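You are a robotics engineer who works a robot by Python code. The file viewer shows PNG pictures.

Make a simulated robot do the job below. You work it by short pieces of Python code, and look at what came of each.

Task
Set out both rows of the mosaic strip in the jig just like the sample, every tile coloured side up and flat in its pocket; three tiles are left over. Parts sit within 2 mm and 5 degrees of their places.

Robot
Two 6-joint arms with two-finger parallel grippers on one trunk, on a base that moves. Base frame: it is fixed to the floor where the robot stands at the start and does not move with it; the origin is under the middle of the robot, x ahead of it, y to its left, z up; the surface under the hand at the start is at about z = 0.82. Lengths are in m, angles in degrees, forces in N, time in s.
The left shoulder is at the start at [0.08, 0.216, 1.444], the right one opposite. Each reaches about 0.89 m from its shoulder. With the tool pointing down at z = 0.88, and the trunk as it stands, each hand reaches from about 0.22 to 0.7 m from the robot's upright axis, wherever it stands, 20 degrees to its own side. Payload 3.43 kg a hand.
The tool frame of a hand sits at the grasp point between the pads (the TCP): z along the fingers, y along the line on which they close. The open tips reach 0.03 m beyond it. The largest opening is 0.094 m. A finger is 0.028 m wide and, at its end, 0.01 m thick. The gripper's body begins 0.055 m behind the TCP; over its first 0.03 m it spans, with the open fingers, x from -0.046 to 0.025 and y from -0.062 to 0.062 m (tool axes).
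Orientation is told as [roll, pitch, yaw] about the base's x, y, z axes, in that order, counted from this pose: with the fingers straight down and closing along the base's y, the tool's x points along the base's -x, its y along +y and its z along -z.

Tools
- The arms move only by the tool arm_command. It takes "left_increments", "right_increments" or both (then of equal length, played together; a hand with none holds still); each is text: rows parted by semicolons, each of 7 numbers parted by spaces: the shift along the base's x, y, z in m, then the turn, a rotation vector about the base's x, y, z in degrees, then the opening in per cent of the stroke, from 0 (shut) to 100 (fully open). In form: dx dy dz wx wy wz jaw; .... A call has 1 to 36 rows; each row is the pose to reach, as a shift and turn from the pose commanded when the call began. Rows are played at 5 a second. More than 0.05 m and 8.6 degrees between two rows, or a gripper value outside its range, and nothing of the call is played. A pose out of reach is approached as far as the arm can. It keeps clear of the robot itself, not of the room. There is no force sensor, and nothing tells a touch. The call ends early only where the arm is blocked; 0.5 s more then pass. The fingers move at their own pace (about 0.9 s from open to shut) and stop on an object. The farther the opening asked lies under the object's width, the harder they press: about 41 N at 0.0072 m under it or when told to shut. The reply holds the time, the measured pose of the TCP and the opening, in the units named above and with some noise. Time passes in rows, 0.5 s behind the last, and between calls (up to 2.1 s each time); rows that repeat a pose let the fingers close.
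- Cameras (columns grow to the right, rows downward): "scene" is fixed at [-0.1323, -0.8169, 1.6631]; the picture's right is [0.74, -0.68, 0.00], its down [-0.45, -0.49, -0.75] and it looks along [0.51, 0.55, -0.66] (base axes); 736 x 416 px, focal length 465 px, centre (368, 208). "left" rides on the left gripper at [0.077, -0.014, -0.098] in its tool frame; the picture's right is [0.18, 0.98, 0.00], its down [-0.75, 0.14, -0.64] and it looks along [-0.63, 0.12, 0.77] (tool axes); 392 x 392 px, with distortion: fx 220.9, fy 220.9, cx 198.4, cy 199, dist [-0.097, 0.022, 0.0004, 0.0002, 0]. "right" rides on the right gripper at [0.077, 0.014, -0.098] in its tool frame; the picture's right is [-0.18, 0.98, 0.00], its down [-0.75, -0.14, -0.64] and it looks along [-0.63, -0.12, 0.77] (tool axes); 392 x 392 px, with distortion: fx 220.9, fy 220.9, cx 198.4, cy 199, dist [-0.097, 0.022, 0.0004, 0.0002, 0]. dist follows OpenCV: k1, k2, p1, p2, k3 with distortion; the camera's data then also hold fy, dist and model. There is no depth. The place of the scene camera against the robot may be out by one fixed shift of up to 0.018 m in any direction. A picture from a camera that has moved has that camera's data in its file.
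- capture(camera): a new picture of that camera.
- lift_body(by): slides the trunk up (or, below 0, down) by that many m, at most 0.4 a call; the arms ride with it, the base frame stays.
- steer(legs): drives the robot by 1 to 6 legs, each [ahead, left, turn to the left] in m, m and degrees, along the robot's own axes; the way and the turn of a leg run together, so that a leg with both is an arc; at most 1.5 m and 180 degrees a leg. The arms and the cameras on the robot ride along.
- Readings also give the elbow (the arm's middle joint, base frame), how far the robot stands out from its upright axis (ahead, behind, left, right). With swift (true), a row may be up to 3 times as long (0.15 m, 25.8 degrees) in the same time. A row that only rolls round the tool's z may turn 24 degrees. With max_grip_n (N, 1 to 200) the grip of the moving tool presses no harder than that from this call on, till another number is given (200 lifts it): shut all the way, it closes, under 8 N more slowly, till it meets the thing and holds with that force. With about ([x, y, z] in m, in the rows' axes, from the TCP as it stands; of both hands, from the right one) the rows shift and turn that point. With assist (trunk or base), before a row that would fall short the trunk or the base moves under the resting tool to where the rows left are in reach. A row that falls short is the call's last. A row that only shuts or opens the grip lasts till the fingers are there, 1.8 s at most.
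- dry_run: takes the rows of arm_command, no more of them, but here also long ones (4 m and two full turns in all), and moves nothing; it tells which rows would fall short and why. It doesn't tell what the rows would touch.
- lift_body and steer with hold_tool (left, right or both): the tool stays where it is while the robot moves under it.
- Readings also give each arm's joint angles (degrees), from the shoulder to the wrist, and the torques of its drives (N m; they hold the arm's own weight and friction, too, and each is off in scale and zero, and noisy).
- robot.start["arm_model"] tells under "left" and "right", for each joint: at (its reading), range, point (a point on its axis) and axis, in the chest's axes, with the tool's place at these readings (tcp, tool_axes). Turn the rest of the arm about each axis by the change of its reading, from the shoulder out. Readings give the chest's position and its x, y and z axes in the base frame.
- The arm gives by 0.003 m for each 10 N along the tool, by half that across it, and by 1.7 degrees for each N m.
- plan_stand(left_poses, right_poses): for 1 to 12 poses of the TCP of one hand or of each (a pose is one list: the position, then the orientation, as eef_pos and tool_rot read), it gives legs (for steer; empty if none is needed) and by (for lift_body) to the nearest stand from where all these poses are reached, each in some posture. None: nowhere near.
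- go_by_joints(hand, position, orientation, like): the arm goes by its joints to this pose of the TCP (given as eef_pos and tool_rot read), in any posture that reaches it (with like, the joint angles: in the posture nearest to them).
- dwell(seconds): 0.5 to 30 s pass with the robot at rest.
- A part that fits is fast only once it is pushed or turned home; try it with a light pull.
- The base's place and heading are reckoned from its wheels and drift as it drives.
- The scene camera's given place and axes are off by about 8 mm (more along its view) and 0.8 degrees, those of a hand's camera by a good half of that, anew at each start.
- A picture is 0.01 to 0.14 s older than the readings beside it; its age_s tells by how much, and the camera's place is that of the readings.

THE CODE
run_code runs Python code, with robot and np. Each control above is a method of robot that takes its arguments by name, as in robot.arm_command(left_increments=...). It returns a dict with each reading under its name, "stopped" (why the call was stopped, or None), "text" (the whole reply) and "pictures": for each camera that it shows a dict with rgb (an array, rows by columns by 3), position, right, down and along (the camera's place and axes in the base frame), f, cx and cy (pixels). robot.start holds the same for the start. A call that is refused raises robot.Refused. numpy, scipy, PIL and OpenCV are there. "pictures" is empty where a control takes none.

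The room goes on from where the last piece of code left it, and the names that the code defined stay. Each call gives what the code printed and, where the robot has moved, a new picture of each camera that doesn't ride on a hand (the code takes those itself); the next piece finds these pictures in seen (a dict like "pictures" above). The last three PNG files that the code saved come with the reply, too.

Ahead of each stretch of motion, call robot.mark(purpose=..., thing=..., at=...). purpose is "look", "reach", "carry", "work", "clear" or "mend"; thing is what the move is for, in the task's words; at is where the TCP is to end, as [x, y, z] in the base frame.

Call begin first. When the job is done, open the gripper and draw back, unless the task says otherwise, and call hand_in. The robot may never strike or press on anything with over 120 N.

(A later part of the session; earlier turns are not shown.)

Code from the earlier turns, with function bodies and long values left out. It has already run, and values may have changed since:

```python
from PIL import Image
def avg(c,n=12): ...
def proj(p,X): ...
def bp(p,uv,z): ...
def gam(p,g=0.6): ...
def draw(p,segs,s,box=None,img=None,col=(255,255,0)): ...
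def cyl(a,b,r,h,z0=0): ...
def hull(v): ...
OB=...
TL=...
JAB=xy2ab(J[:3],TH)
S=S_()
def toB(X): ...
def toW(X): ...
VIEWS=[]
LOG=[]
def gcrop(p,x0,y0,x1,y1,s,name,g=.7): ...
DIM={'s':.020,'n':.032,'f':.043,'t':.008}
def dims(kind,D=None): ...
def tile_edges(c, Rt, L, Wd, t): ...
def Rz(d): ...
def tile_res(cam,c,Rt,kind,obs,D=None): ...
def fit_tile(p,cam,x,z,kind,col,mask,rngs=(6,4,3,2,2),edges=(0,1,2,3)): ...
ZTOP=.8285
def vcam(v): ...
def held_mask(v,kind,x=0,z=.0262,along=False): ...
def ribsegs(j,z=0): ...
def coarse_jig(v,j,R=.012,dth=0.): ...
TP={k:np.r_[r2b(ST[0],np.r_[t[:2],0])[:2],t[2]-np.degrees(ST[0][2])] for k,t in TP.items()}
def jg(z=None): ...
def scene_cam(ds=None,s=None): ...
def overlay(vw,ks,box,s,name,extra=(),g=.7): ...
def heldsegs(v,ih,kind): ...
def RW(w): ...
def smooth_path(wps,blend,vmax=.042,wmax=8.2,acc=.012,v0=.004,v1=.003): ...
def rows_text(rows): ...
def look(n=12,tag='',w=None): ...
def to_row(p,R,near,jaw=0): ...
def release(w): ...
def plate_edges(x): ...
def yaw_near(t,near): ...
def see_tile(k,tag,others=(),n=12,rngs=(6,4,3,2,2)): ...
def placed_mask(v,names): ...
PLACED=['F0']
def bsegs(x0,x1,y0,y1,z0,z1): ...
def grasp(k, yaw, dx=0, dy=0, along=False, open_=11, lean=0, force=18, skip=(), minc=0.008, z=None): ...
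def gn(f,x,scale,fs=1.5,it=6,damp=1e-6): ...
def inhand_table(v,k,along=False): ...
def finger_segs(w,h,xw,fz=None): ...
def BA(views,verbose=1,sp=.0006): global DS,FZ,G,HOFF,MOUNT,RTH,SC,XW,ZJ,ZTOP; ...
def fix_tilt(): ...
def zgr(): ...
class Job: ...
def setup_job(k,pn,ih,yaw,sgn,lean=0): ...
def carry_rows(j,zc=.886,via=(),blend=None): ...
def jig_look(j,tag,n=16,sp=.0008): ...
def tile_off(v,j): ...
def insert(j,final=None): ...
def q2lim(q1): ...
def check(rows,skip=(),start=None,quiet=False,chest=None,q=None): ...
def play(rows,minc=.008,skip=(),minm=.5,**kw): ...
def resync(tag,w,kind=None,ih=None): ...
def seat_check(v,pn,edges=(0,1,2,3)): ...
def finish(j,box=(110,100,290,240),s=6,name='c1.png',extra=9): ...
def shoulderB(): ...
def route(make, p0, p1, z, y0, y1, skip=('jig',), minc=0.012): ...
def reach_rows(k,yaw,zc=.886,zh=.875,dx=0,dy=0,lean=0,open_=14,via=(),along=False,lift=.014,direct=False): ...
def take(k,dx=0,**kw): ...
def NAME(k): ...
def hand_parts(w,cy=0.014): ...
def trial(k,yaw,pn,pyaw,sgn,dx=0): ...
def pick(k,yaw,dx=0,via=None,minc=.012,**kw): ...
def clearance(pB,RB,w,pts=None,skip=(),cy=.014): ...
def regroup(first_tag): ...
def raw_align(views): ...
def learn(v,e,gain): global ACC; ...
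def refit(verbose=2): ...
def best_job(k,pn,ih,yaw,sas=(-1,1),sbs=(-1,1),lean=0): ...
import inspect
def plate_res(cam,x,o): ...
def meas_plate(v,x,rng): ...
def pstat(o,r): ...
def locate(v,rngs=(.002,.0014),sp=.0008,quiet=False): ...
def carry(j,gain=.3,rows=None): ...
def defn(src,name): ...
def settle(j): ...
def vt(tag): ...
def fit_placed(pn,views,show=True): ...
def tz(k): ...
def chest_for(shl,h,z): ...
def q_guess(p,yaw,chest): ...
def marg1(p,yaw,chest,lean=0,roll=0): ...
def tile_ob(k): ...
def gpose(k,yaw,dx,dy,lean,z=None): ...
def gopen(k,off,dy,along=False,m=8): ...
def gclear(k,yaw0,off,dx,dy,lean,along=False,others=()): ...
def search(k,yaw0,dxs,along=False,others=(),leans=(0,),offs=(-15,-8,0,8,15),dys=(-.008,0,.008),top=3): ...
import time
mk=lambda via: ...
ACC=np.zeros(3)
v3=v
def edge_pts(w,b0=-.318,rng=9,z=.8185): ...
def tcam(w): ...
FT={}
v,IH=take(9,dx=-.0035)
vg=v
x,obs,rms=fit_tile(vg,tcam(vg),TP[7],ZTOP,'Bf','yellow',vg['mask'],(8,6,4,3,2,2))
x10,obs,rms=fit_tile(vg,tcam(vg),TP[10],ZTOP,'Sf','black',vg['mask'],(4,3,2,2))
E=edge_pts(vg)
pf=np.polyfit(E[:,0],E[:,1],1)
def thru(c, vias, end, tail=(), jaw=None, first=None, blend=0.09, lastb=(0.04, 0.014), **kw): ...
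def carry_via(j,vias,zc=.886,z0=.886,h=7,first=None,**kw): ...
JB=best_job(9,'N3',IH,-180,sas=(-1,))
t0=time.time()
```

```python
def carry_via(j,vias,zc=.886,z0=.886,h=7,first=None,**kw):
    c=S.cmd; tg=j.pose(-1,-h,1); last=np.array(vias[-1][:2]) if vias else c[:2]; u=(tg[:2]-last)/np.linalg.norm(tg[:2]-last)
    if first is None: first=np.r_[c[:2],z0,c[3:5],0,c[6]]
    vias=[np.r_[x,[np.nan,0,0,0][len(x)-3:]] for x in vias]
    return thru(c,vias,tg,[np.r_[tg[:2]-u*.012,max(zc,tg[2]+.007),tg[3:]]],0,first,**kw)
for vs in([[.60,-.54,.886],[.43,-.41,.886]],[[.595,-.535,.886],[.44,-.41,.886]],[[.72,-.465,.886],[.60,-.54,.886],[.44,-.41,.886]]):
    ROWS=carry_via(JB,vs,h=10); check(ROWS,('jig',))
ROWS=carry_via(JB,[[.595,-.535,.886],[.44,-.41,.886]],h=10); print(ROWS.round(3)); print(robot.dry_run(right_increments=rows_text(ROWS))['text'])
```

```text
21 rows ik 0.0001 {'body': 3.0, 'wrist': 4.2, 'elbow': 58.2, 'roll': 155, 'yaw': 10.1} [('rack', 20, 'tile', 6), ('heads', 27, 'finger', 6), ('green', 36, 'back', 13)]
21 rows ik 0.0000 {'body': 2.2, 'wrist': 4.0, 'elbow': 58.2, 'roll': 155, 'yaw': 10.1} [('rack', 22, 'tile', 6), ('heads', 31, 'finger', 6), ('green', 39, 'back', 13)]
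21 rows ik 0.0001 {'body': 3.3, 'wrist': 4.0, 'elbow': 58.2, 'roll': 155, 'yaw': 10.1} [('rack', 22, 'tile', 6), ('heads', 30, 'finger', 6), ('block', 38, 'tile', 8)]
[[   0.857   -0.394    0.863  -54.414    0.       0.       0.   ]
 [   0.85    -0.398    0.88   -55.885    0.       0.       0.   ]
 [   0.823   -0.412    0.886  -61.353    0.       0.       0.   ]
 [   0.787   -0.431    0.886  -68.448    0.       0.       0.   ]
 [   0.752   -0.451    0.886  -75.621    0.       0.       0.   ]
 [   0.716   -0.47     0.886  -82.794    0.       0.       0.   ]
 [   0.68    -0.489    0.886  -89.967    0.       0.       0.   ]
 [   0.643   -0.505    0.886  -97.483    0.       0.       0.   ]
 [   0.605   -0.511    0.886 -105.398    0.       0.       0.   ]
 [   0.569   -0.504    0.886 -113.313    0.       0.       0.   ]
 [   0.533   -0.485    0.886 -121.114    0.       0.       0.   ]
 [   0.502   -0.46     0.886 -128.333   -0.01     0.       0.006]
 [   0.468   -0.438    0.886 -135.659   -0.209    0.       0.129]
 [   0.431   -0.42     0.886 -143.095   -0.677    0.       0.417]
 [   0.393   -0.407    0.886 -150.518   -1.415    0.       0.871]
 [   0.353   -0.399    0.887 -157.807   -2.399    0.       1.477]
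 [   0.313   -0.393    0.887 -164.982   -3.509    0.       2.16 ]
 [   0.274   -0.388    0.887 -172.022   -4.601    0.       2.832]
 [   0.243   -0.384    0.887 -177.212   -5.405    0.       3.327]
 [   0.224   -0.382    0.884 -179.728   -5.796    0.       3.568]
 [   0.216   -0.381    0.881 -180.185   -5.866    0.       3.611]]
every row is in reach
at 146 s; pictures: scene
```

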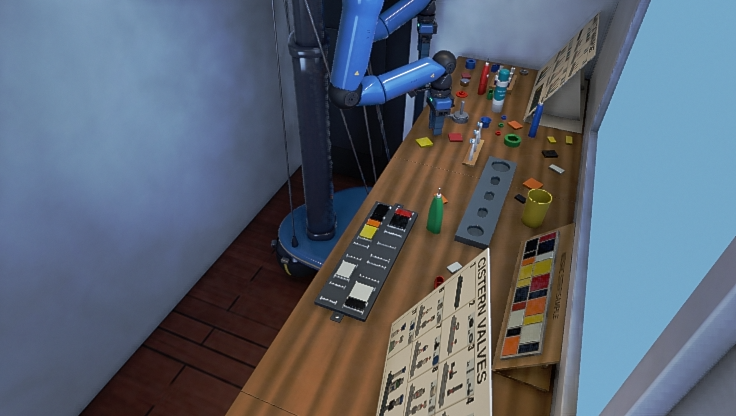

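```python
ROWS=carry_via(JB,[[.72,-.465,.886],[.60,-.545,.886],[.44,-.412,.886]],h=10)
def mark_carry(j): robot.mark(purpose='carry',thing='%s to %s row pocket %d'%(NAME(j.k),'near' if j.pn[0]=='N' else 'far',int(j.pn[1])+1),at=list(toW(j.pose(0,3.5,0)[:3])))
mark_carry(JB); play(ROWS,skip=('jig',))
v=look(20,'hoverN3'); held_mask(v,JB.kind,IH[0][0],IH[0][2]); placed_mask(v,PLACED)
j_,sc=coarse_jig(v,jg(),.012,1.); print(((j_[:2]-JAB)*1e3).round(1),np.degrees(j_[3]),sc)
overlay(v,['N2','F1','N6'],(20,0,380,280),3,'c1.png',extra=heldsegs(v,IH,'Sn')+ribsegs(jg()),g=.55)
```

```text
21 rows ik 0.0001 {'body': 3.7, 'wrist': 4.0, 'elbow': 58.2, 'roll': 155, 'yaw': 10.1} [('rack', 22, 'tile', 6), ('heads', 29, 'finger', 6), ('block', 34, 'tile', 8)]
  t 150.9 err [ 1.6  0.5 -1.2] open 0.0312 chest z 1.3831 tq [-0.02, 17.15, 0.15, 8.38]
[-0.8 -0.1] 0.0 1761.3555
at 151 s; pictures: scene, c1.png
```

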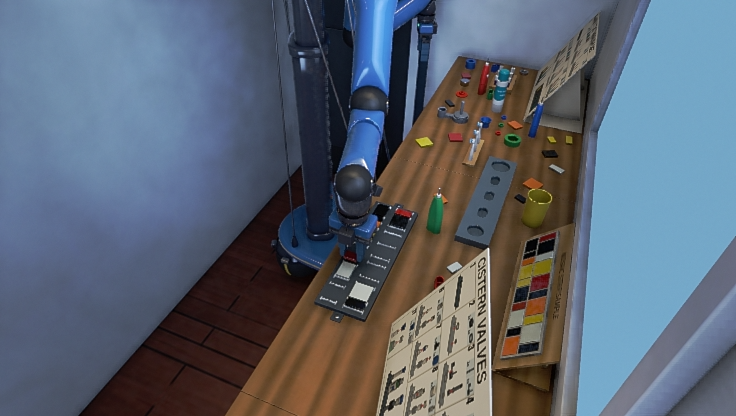

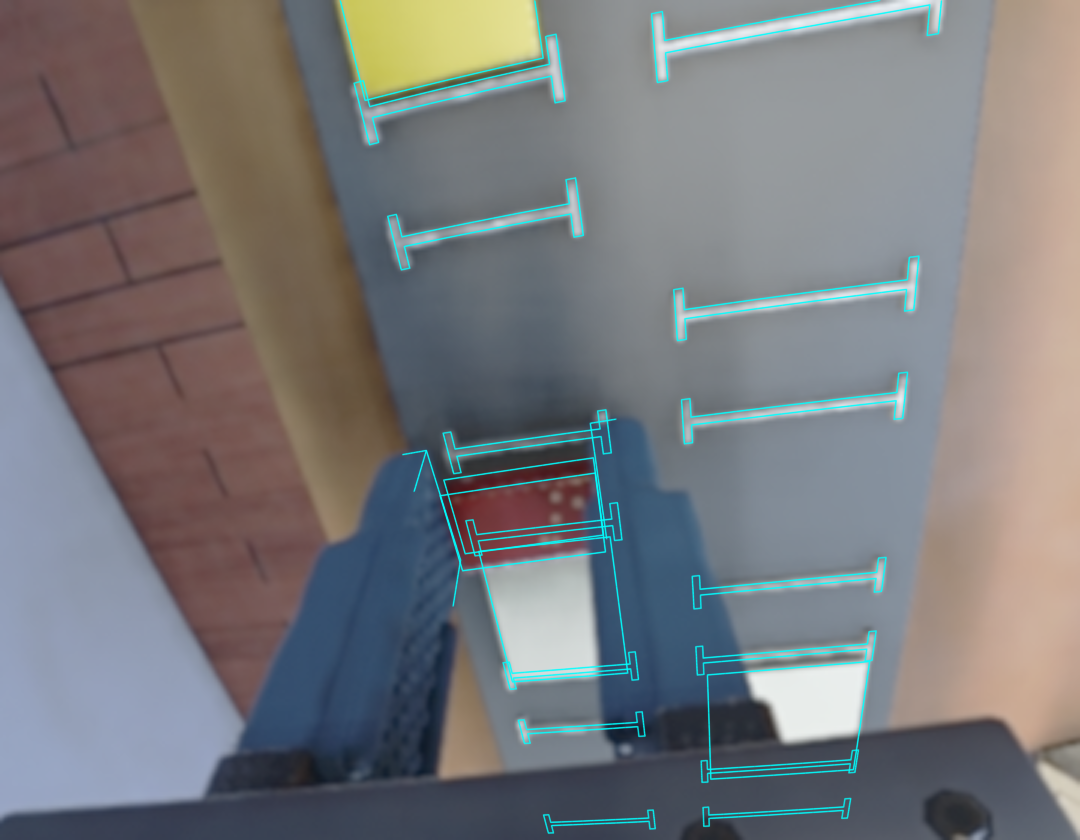

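```python
e,ey=locate(v,sp=.002); assert np.abs(e).max()<.003; learn(v,e,.6); JB.corr=-.2*e*.4; print(tile_off(v,JB).round(2))
def insert(j,final=None):
    D=j.dep; fin=min(j.P*1e3,3.8)+.2 if final is None else final
    rows=[j.pose(-1,-3.5,1),j.pose(-1,-.6,1),j.pose(-.9,D,1),j.pose(.1,D,1),j.pose(1,D,1),j.pose(1,D+.1,.55),j.pose(.9,D+.3,.15),j.pose(.4,(D+fin)/2+.1,0),j.pose(0,fin,0)]
    if S.cmd[2]-rows[0][2]>.0055: rows=[j.pose(-1,-6.5,1)]+rows
    play(rows,skip=('jig',),minc=.005)
    v,e=jig_look(j,'in'+j.pn,sp=[.0012,.0012,.003]); o=tile_off(v,j); print('  tile rel pocket (a,b, underside vs rib top) mm',o.round(2),'aimed depth %.1f'%fin); return v,o
v=settle(JB)
v=finish(JB,(100,70,290,240),6,extra=8)
```

```text
located: n 48 35 rms 0.45 off mm [ 0.47 -0.04 -0.86] sd [0.1  0.11 0.17] deg [-0.17  0.19  0.1 ]
[ 0.61  0.41 11.09]
10 rows ik 0.0000 {'body': 35.0, 'wrist': 11.0, 'elbow': 55.5, 'roll': 155, 'yaw': 9.3} [('board1', 108, 'body', 5), ('green', 131, 'cam', 9)]
  t 153.1 err [ 0.5 -0.1  3.5] open 0.0312 chest z 1.3831 tq [0.32, 14.33, 1.24, 5.56]
  located: n 36 35 rms 0.40 off mm [-1.51 -1.49  4.04] sd [0.1  0.11 0.16] deg [-0.14  0.21 -0.32]
  tile rel pocket (a,b, underside vs rib top) mm [-1.65 -1.52  0.49] aimed depth 3.6
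Traceback (most recent call last):
  File "code112", line 8, in <module>
    v=settle(JB)
  File "code91", line 2, in settle
    v,o=insert(j); assert o[2]<-.6,'not in'; return v
                          ^^^^^^^^
AssertionError: not in
at 153 s; pictures: scene
```

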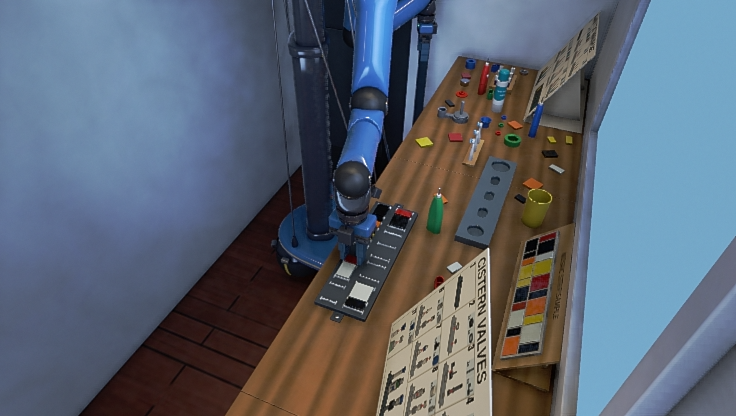

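```python
v=VIEWS[-1]
overlay(v,['N2'],(140,120,270,250),8,'c1.png',extra=heldsegs(v,IH,'Sn')+ribsegs(jg()),g=.55)
gcrop(v,140,120,270,250,8,'c2.png',.55)
gcrop(VIEWS[-2],140,120,270,250,8,'c3.png',.55)
print(S.r['right_joint torques'],S.r['right_tool_rot'],S.r['right_opening'])
```

```text
[0.32, 14.33, 1.24, 5.56, -0.09, 0.36, -0.14] [0.3, -0.3, -154.7] 0.0312
at 153 s; pictures: c1.png, c2.png, c3.png
```

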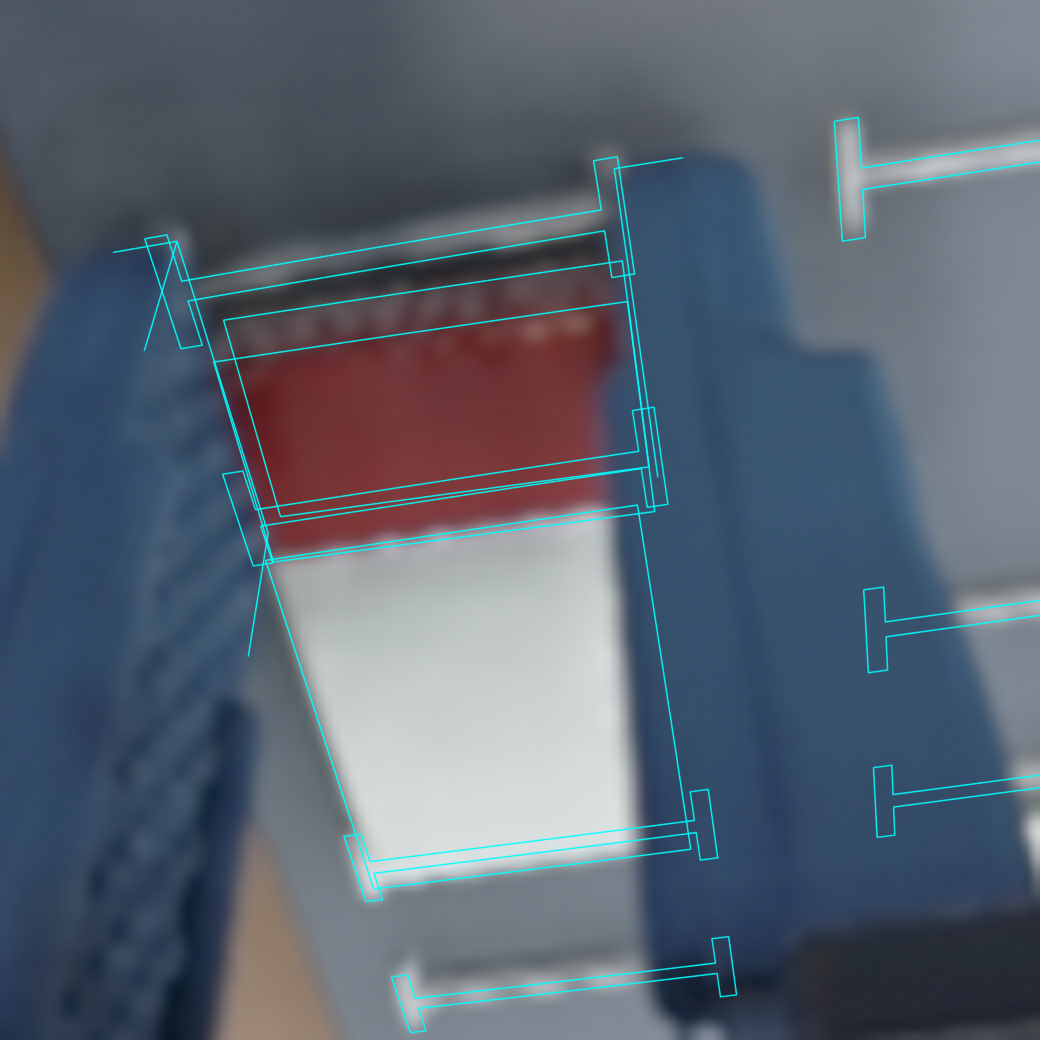

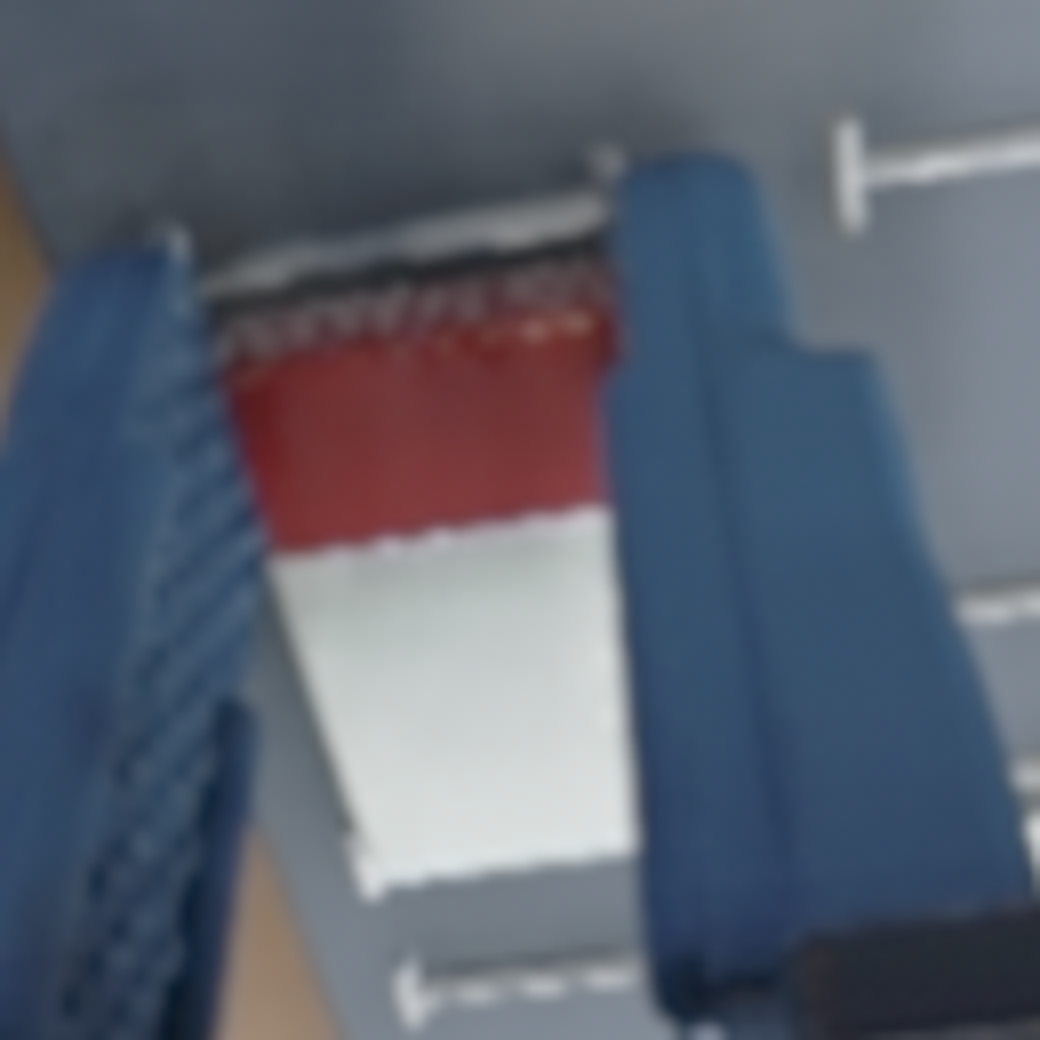

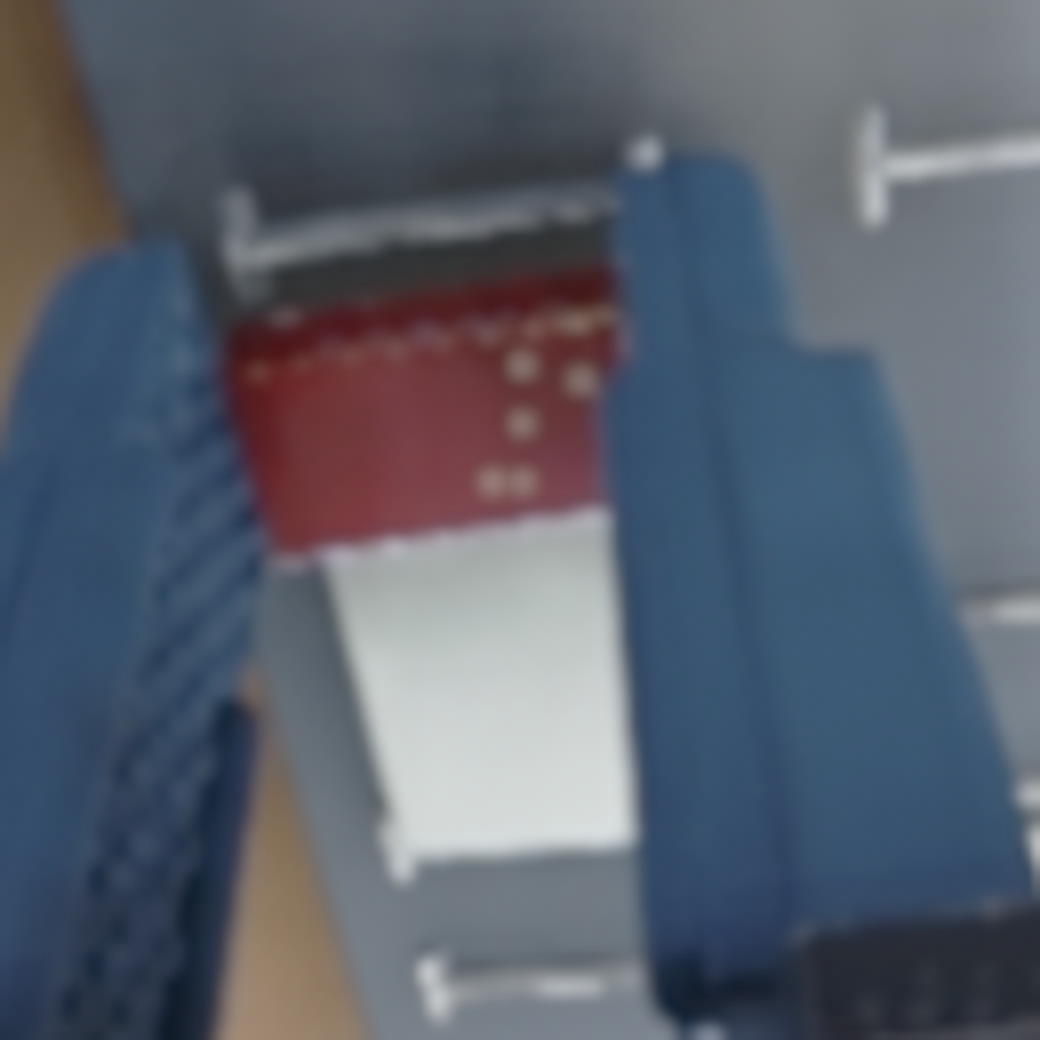

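```python
src=inspect.getsource(setup_job).replace('min(1.25,j.P*1e3-1.1)','min(1.8,j.P*1e3-1.1)'); defn(src,'setup_job')
sh_=np.array([-.0005,-.0004,0]); S.cmd[:3]+=sh_; ACC=ACC+sh_
JB=setup_job(9,'N3',IH,-180,(1,1)); j=JB; D=j.dep
robot.mark(purpose='mend',thing='red small tile into near row pocket 4',at=list(toW(j.pose(0,3.5,0)[:3])))
rows=[j.pose(-.8,.8,.45),j.pose(-1,D,.9),j.pose(-.1,D,1),j.pose(1,D,1),j.pose(1,D+.1,.55),j.pose(.9,D+.3,.15),j.pose(.4,2.9,0),j.pose(0,3.6,0)]
play(rows,skip=('jig',),minc=.005)
v,e=jig_look(j,'inN3b',sp=[.0012,.0012,.003]); o=tile_off(v,j); print(o.round(2))
overlay(v,['N2'],(140,120,270,250),8,'c1.png',extra=heldsegs(v,IH,'Sn')+ribsegs(jg()),g=.55)
```

```text
8 rows ik 0.0001 {'body': 30.2, 'wrist': 17.0, 'elbow': 63.1, 'roll': 156, 'yaw': 8.3} [('board1', 120, 'body', 7), ('green', 129, 'cam', 1)]
  t 154.8 err [2.3 1.3 2. ] open 0.0312 chest z 1.3834 tq [-1.29, 16.09, 0.55, 7.13]
  located: n 36 31 rms 0.40 off mm [ 0.53 -0.18  1.02] sd [0.08 0.1  0.16] deg [-0.05  0.21 -0.44]
[ 0.43 -0.16 -2.56]
at 155 s; pictures: scene, c1.png
```

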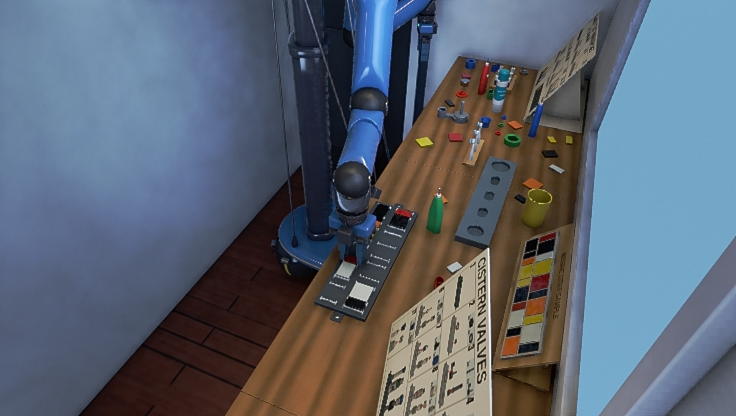

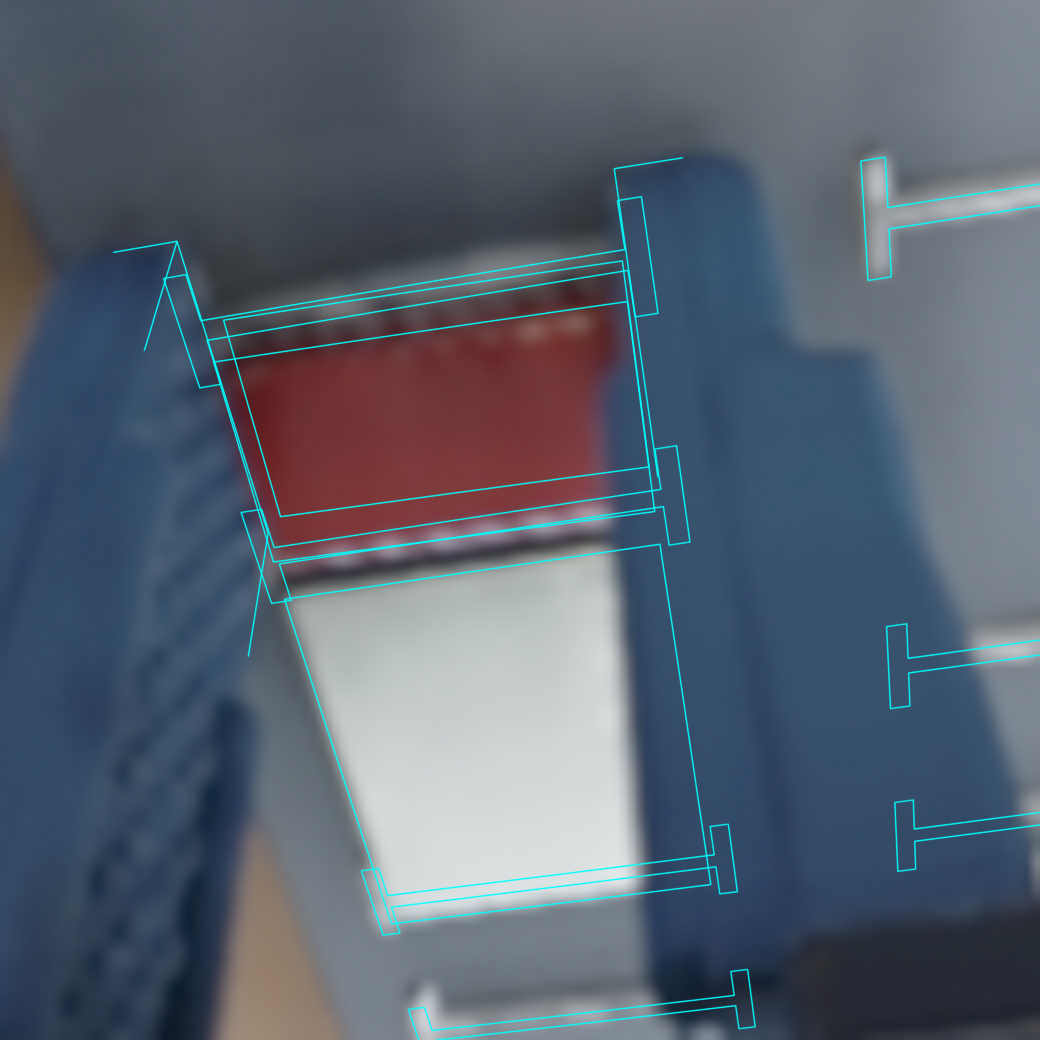

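```python
v=finish(JB,(100,70,290,240),6,extra=8)
blk=bsegs(.383,.77,-.678,-.583,.8196,.8456)
ims=[]
for t in('hover20','hover18','hover4','grip6'):
    overlay(vt(t),[],(0,60,392,300),2,'t.png',extra=blk); ims.append(np.array(Image.open('t.png')))
Image.fromarray(np.vstack([np.hstack(ims[:2]),np.hstack(ims[2:])])).save('c2.png')
p=avg('scene',12); SCB=scene_cam()
Image.fromarray(draw(SCB,blk,6,(440,130,580,260),gam(p,.8),(0,255,255))).save('c3.png')
```

```text
release t 155.7 None 0.0391
  located: n 38 35 rms 0.38 off mm [ 0.77 -0.7   0.49] sd [0.08 0.1  0.15] deg [-0.04  0.17 -0.43]
  seat: edge residual px (model outside +) {'-a': (-2.53, 8), '-b': (-0.77, 8), '+a': (-0.49, 9)}
at 156 s; pictures: scene, t.png, c2.png, c3.png
```

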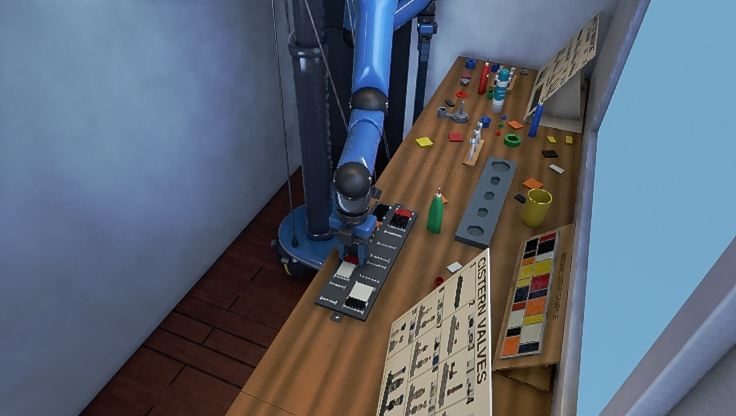

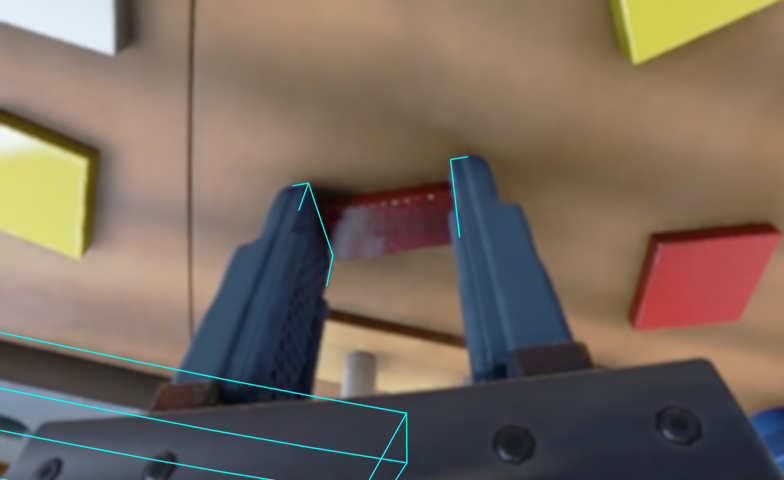

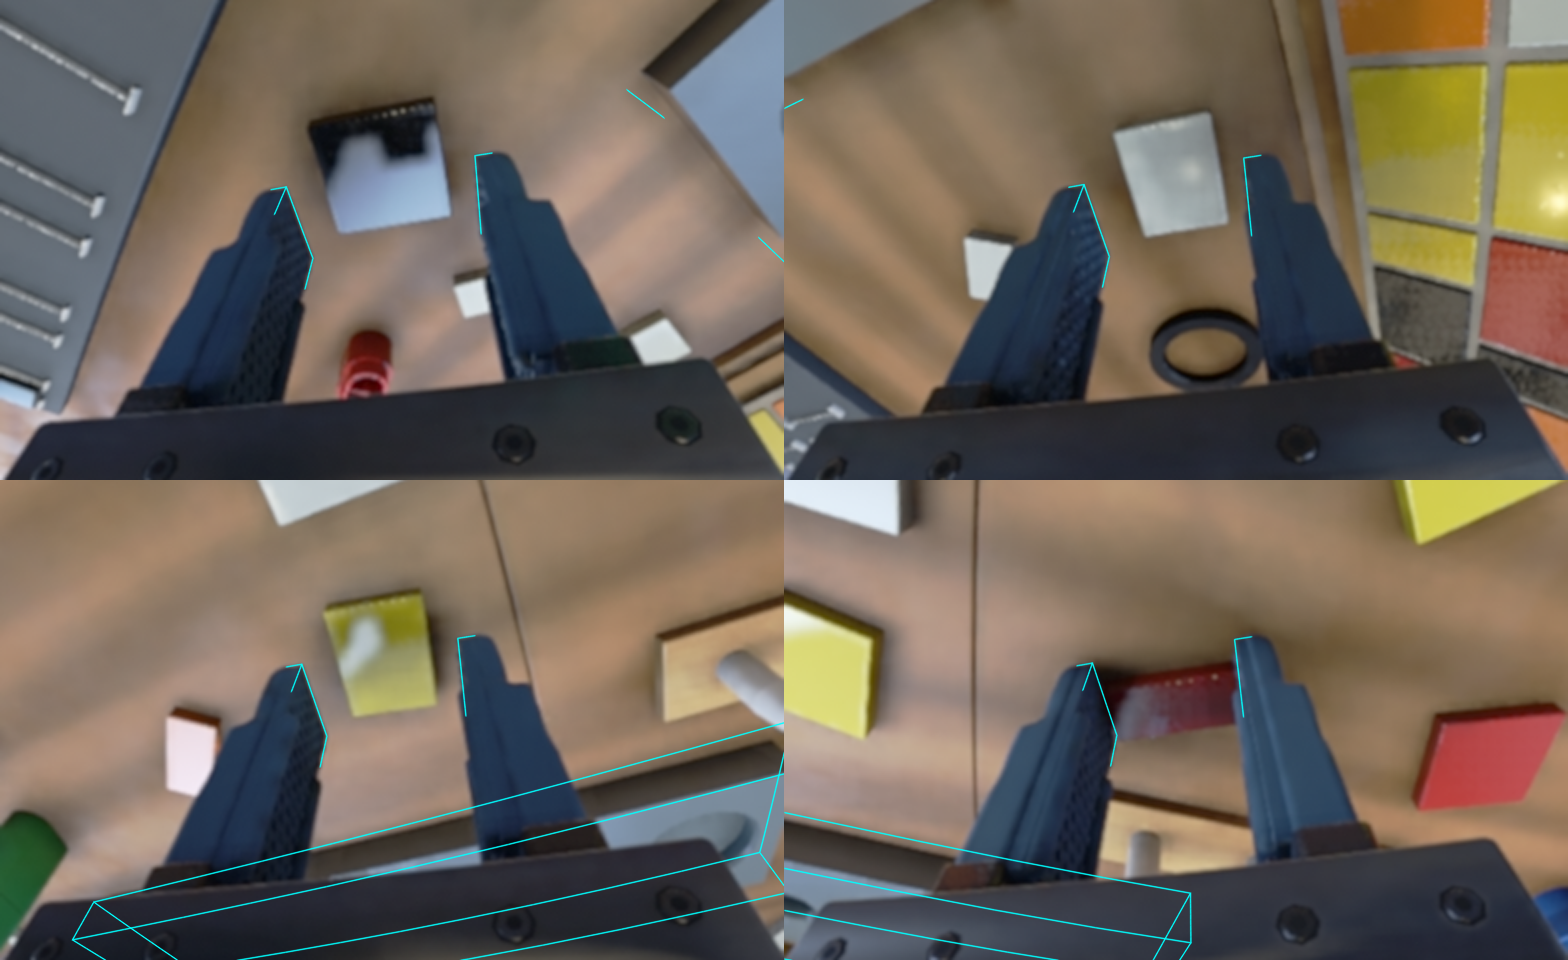

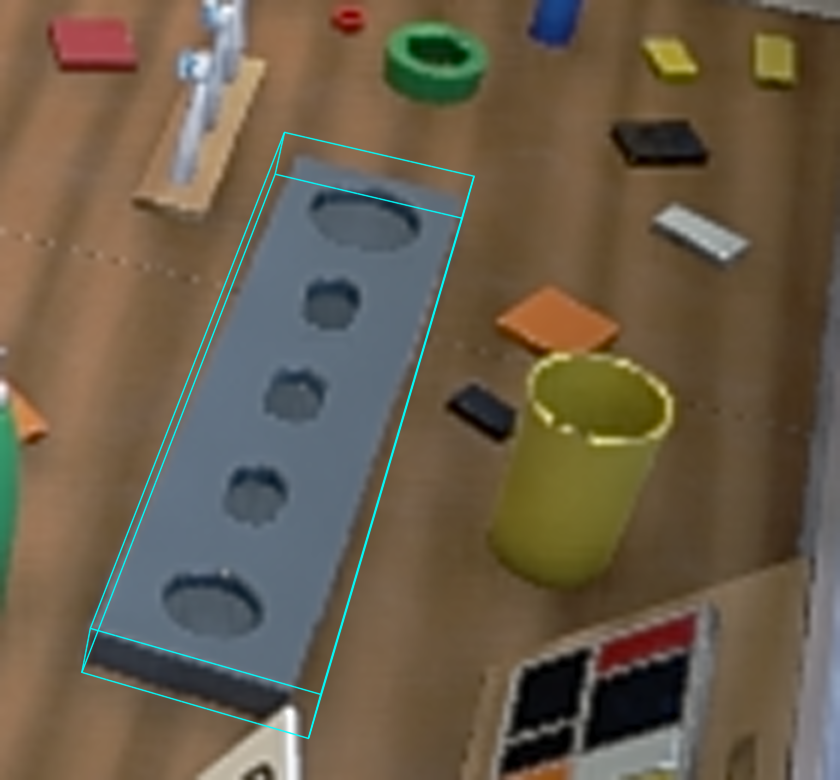

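```python
overlay(vt('relN3'),['N3','N2'],(140,120,270,250),8,'c1.png',g=.55)
# block corners picked in the scene crop (scale 6, origin 440,130)
cs=np.array([[296,155],[462,197],[296,683],[95,632],[85,662],[288,716]])/6+[440,130]-.5+1/12
def fb(x):
    a0,a1,b0,b1,h=x; z=.8196+h
    return (proj(SCB,np.array([[a1,b1,z],[a1,b0,z],[a0,b0,z],[a0,b1,z],[a0,b1,.8196],[a0,b0,.8196]]))-cs).ravel()
x,r,sd=gn(fb,[.385,.76,-.67,-.59,.02],1e-3); print(x.round(4),r.round(1))
w=vt('hover4'); cam=vcam(w); print(bp(cam,np.array([772/2,(741-480)/2+60]),.8196),bp(cam,np.array([581/2,(792-480)/2+60]),.8196))
w=vt('hover20'); cam=vcam(w); print(bp(cam,np.array([643/2,72/2+60]),.8196),[bp(cam,np.array([670/2,88/2+60]),.8196+h) for h in(.016,.02,.024)])
```

```text
[ 0.3908  0.7603 -0.6686 -0.5845  0.0185] [-2.6 -0.  -2.3 -0.5  0.2  0.7  0.1 -0.4  0.8 -0.2  0.2  0.4]
[ 0.76374 -0.59278  0.8196 ] [ 0.6788 -0.5924  0.8196]
[ 0.38982 -0.583    0.8196 ] [array([ 0.39026, -0.584  ,  0.8356 ]), array([ 0.38968, -0.5814 ,  0.8396 ]), array([ 0.3891 , -0.57881,  0.8436 ])]
at 156 s; pictures: c1.png
```

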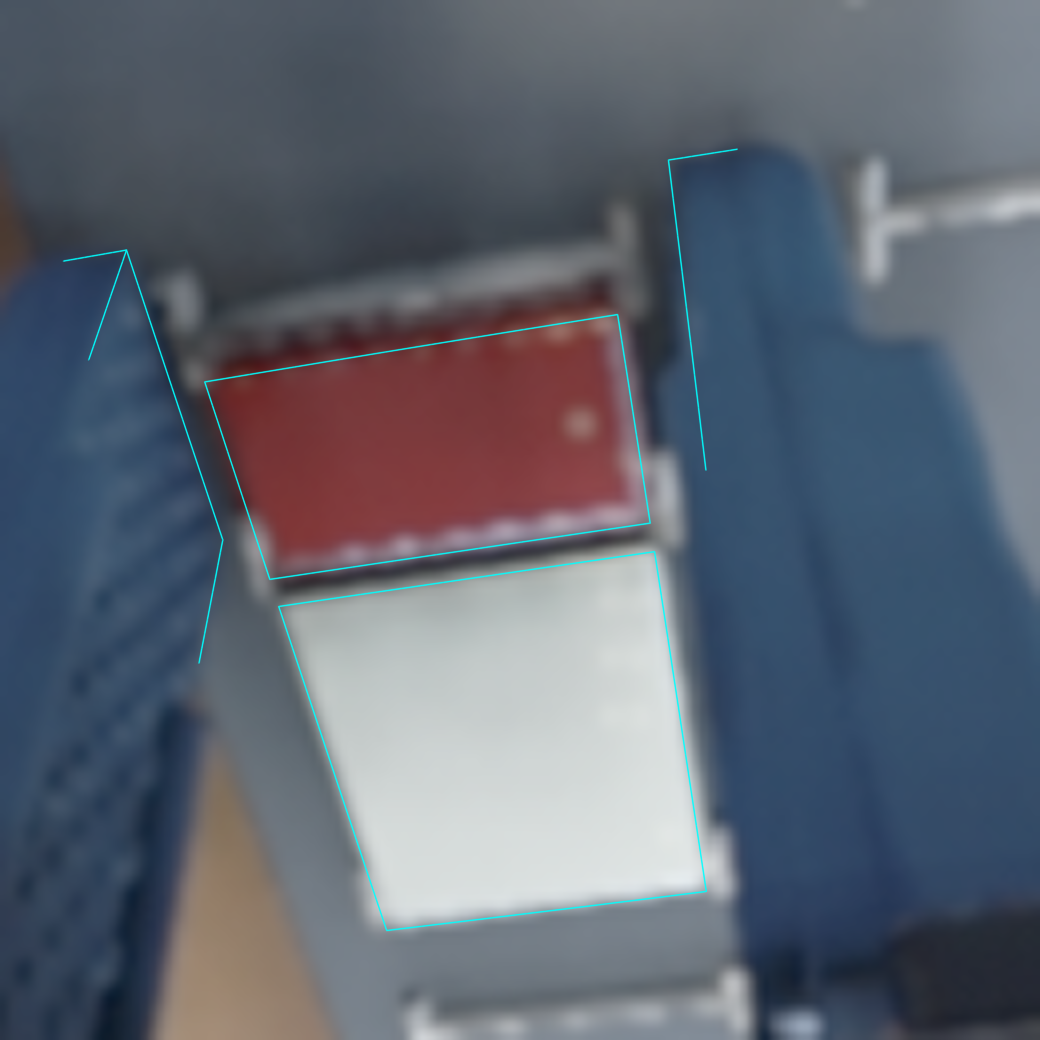

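```python
BLK=np.array([[388,-582],[765,-591.5],[763,-674],[386,-664.5]])
OB['block']=hull([[*q_,h] for q_ in BLK for h in(-50,20)])
def csegs(a,b,r,h,r0=None):
    t=np.linspace(0,2*np.pi,41); return [np.c_[a+rr*np.cos(t),b+rr*np.sin(t),np.full(41,.8196+z)] for rr,z in((r0 or r,0),(r,h))]
def psegs(P,h): P=np.r_[P,P[:1]]/1e3; return [np.c_[P,np.full(len(P),.8196+z)] for z in(0,h)]
ts=lambda k:[np.r_[t,t[:1]] for t in tile_edges(np.r_[TP[k][:2],ZTOP],Rz(TP[k][2]),*dims(TL[k][1]),DIM['t'])[:1]]
sg=psegs(BLK,.02)+csegs(.54,-.755,.031,.094)+csegs(.968,-.698,.013,.12)+csegs(.897,-.642,.027,.02)+sum([ts(k) for k in(11,12,13,14,15,16,17,8,7)],[])
Image.fromarray(draw(SCB,sg,7,(460,85,600,240),gam(p,.8),(0,255,255))).save('c1.png')
search(17,TP[17][2]-90,(.004,.006,.008),others=(16,),leans=(0,),offs=(-8,0,8),dys=(-.004,0,.004),top=4)
search(17,TP[17][2]+90,(-.004,-.006,-.008),others=(16,),leans=(0,),offs=(-8,0,8),dys=(-.004,0,.004),top=2)
```

```text
T17 yaw0 -27 off 0 dx 8 dy 0 lean 0 [('block', 'finger', 6), ('cup', 'body', 9), ('cup', 'finger', 23)]
  T17 yaw0 -27 off 0 dx 8 dy 4 lean 0 [('block', 'finger', 6), ('cup', 'body', 7), ('cup', 'finger', 19)]
  T17 yaw0 -27 off 0 dx 6 dy 0 lean 0 [('block', 'finger', 5), ('cup', 'body', 7), ('cup', 'finger', 22)]
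  T17 yaw0 -27 off 0 dx 6 dy 4 lean 0 [('block', 'finger', 5), ('cup', 'body', 5), ('cup', 'finger', 17)]
  T17 yaw0 153 off 0 dx -8 dy 0 lean 0 [('block', 'finger', 6), ('cup', 'body', 9), ('cup', 'finger', 23)]
  T17 yaw0 153 off 0 dx -8 dy -4 lean 0 [('block', 'finger', 6), ('cup', 'body', 7), ('cup', 'finger', 19)]
at 156 s; pictures: c1.png
```

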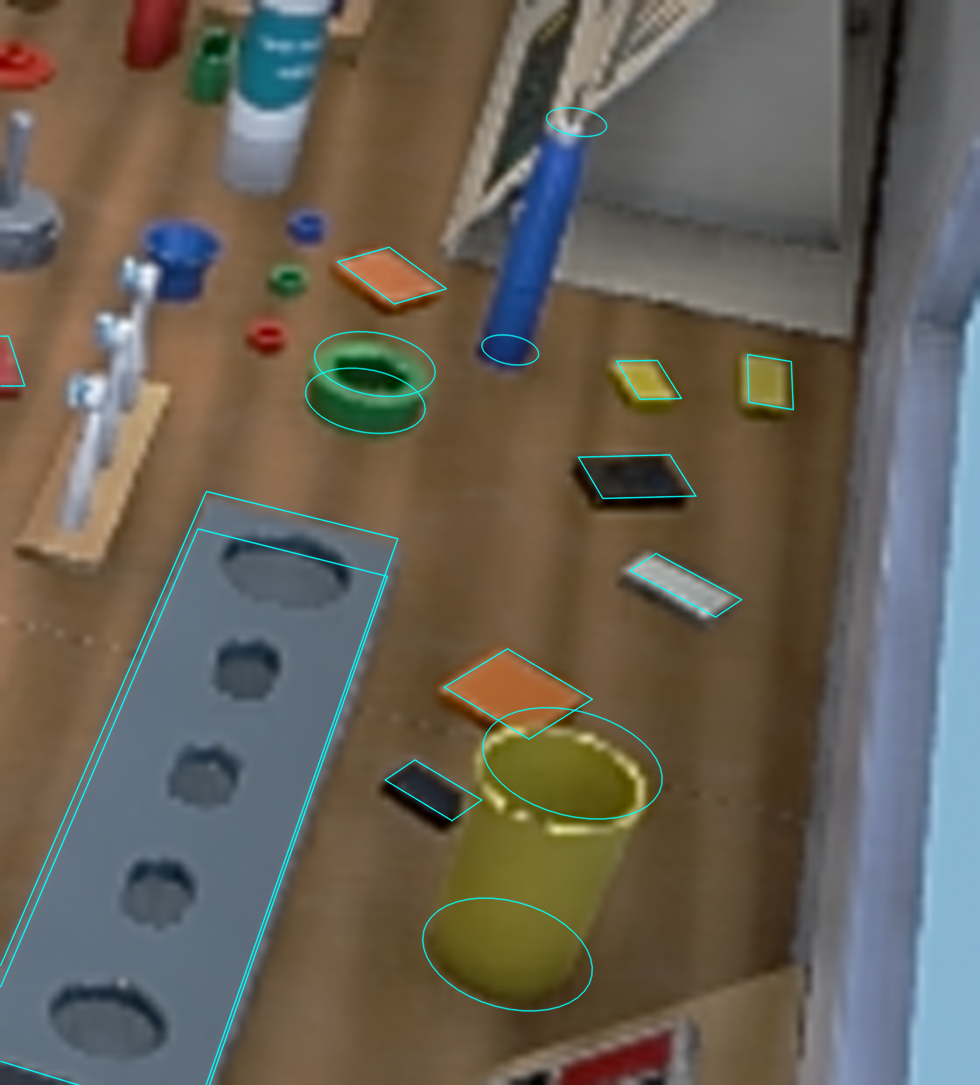

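```python
OB['cup']=cyl(540,-754,30.5,91)
def reach_via(k,yaw,vias,dx=0,dy=0,lean=0,zh=.877,zc=.889,z0=.886,w=None,back=.02,wopen=None,**kw):
    c=S.cmd; w=w or dims(TL[k][1])[0]*1e3+12; p=gpose(k,yaw,dx,dy,lean,zh); last=np.array(vias[-1][:2]) if vias else c[:2]; u=(p[:2]-last)/np.linalg.norm(p[:2]-last)
    vias=[np.r_[x,[np.nan,0,w,0][len(x)-3:]] for x in vias]
    return thru(c,vias,np.r_[p,yaw,lean,w,0],[np.r_[p[:2]-u*back,zc,yaw,lean,w,0]],w,np.r_[c[:2],z0,c[3:]],lastb=(.04,.02),**kw)
def mark_reach(k): robot.mark(purpose='reach',thing=NAME(k),at=list(toW(np.r_[TP[k][:2],zgr()])))
yw=TP[17][2]-90
for vs in([[.30,-.62,.893],[.45,-.65,.893]],[[.31,-.65,.893]],[[.29,-.66,.895]],[[.48,-.41,.888]],[[.50,-.42,.888]]):
    ROWS=reach_via(17,yw,vs,dx=.007); check(ROWS,('jig',))
```

```text
23 rows ik 0.0001 {'body': 31.3, 'wrist': 10.5, 'elbow': 57.7, 'roll': 101, 'yaw': 9.3} [('cup', -10, 'finger', 19), ('block', 9, 'finger', 22), ('greenpin', 23, 'cam', 12)]
23 rows ik 0.0001 {'body': 33.4, 'wrist': 11.8, 'elbow': 53.2, 'roll': 101, 'yaw': 9.3} [('cup', -20, 'finger', 19), ('block', 10, 'finger', 22), ('rtube', 32, 'finger', 8)]
23 rows ik 0.0001 {'body': 33.9, 'wrist': 11.9, 'elbow': 46.9, 'roll': 101, 'yaw': 9.3} [('cup', -23, 'finger', 19), ('block', 10, 'finger', 22), ('rtube', 18, 'finger', 8)]
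23 rows ik 0.0000 {'body': 2.3, 'wrist': 5.0, 'elbow': 64.3, 'roll': 101, 'yaw': 9.3} [('block', 9, 'finger', 22), ('cup', 19, 'finger', 21), ('green', 43, 'body', 12)]
23 rows ik 0.0000 {'body': 1.4, 'wrist': 5.0, 'elbow': 64.3, 'roll': 101, 'yaw': 9.3} [('block', 9, 'finger', 22), ('cup', 20, 'finger', 21), ('green', 51, 'body', 7)]
at 156 s; pictures: none, as the robot has not moved
```

```python
ROWS=reach_via(17,yw,[[.465,-.412,.888]],dx=.007,zh=.879); e_,c_,_=check(ROWS,('jig',)); assert S.marg['body']>2.8
mark_reach(17); play(ROWS,skip=('jig',))
v=see_tile(17,'hover17',rngs=(8,6,4,3,2,2))
overlay(v,[17,16],(0,0,392,290),3,'c1.png',extra=psegs(BLK,.02)+csegs(.54,-.754,.0305,.091)+csegs(.54,-.754,.0305,.05))
```

```text
23 rows ik 0.0000 {'body': 4.0, 'wrist': 5.0, 'elbow': 64.3, 'roll': 101, 'yaw': 9.3} [('block', 11, 'finger', 22), ('cup', 18, 'finger', 21), ('green', 33, 'body', 12)]
23 rows ik 0.0000 {'body': 4.0, 'wrist': 5.0, 'elbow': 64.3, 'roll': 101, 'yaw': 9.3} [('block', 11, 'finger', 22), ('cup', 18, 'finger', 21), ('green', 33, 'body', 12)]
  t 160.8 err [1.2 1.1 0.3] open 0.0441 chest z 1.3834 tq [0.12, 16.38, 0.27, 8.32]
  tile 17 ('black', 'Sn') moved mm [-1.2  2.1] deg -3.0 n 33 rms 0.55
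at 161 s; pictures: scene, c1.png
```

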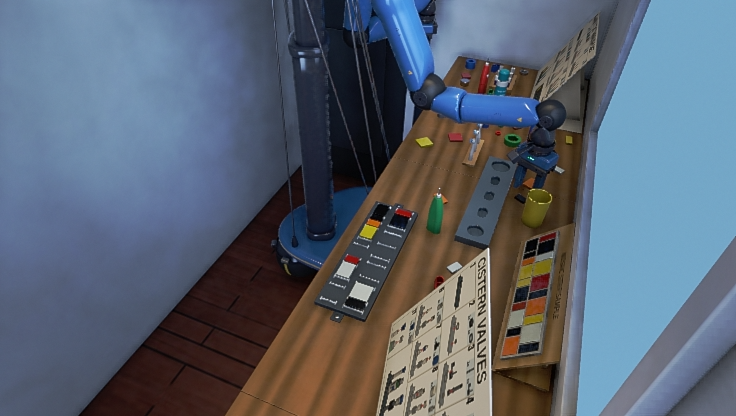

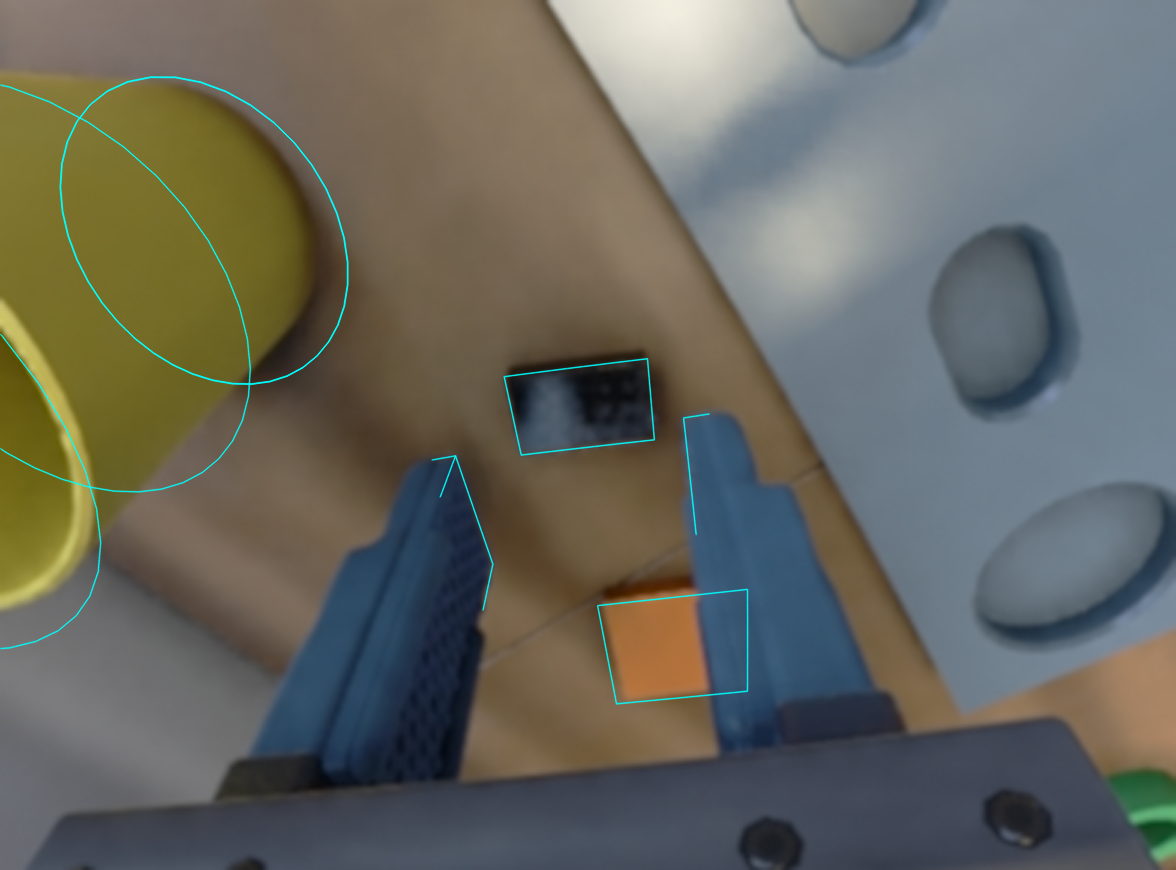

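```python
cam=vcam(v); vh=v
for uv in((548,0),(750,345),(958,710),(1176,630)): print(bp(cam,np.array(uv)/3-.33,.8376).round(4))
overlay(v,[17],(150,100,250,170),10,'c1.png',g=.5)
obs=v['tiles'][17]; r=tile_res(cam,np.r_[TP[17][:2],ZTOP],Rz(TP[17][2]),'Sn',obs); print(pstat(obs,r),TP[17])
```

```text
[ 0.5561 -0.6708  0.8376]
[ 0.6222 -0.6737  0.8376]
[ 0.7587 -0.6761  0.8376]
[ 0.7652 -0.6127  0.8376]
{(0, 1): (0.05, 9), (1, 0): (0.12, 9), (2, 0): (0.35, 8), (3, 0): (0.19, 7)} [ 0.61631 -0.71213 59.78823]
at 161 s; pictures: c1.png
```

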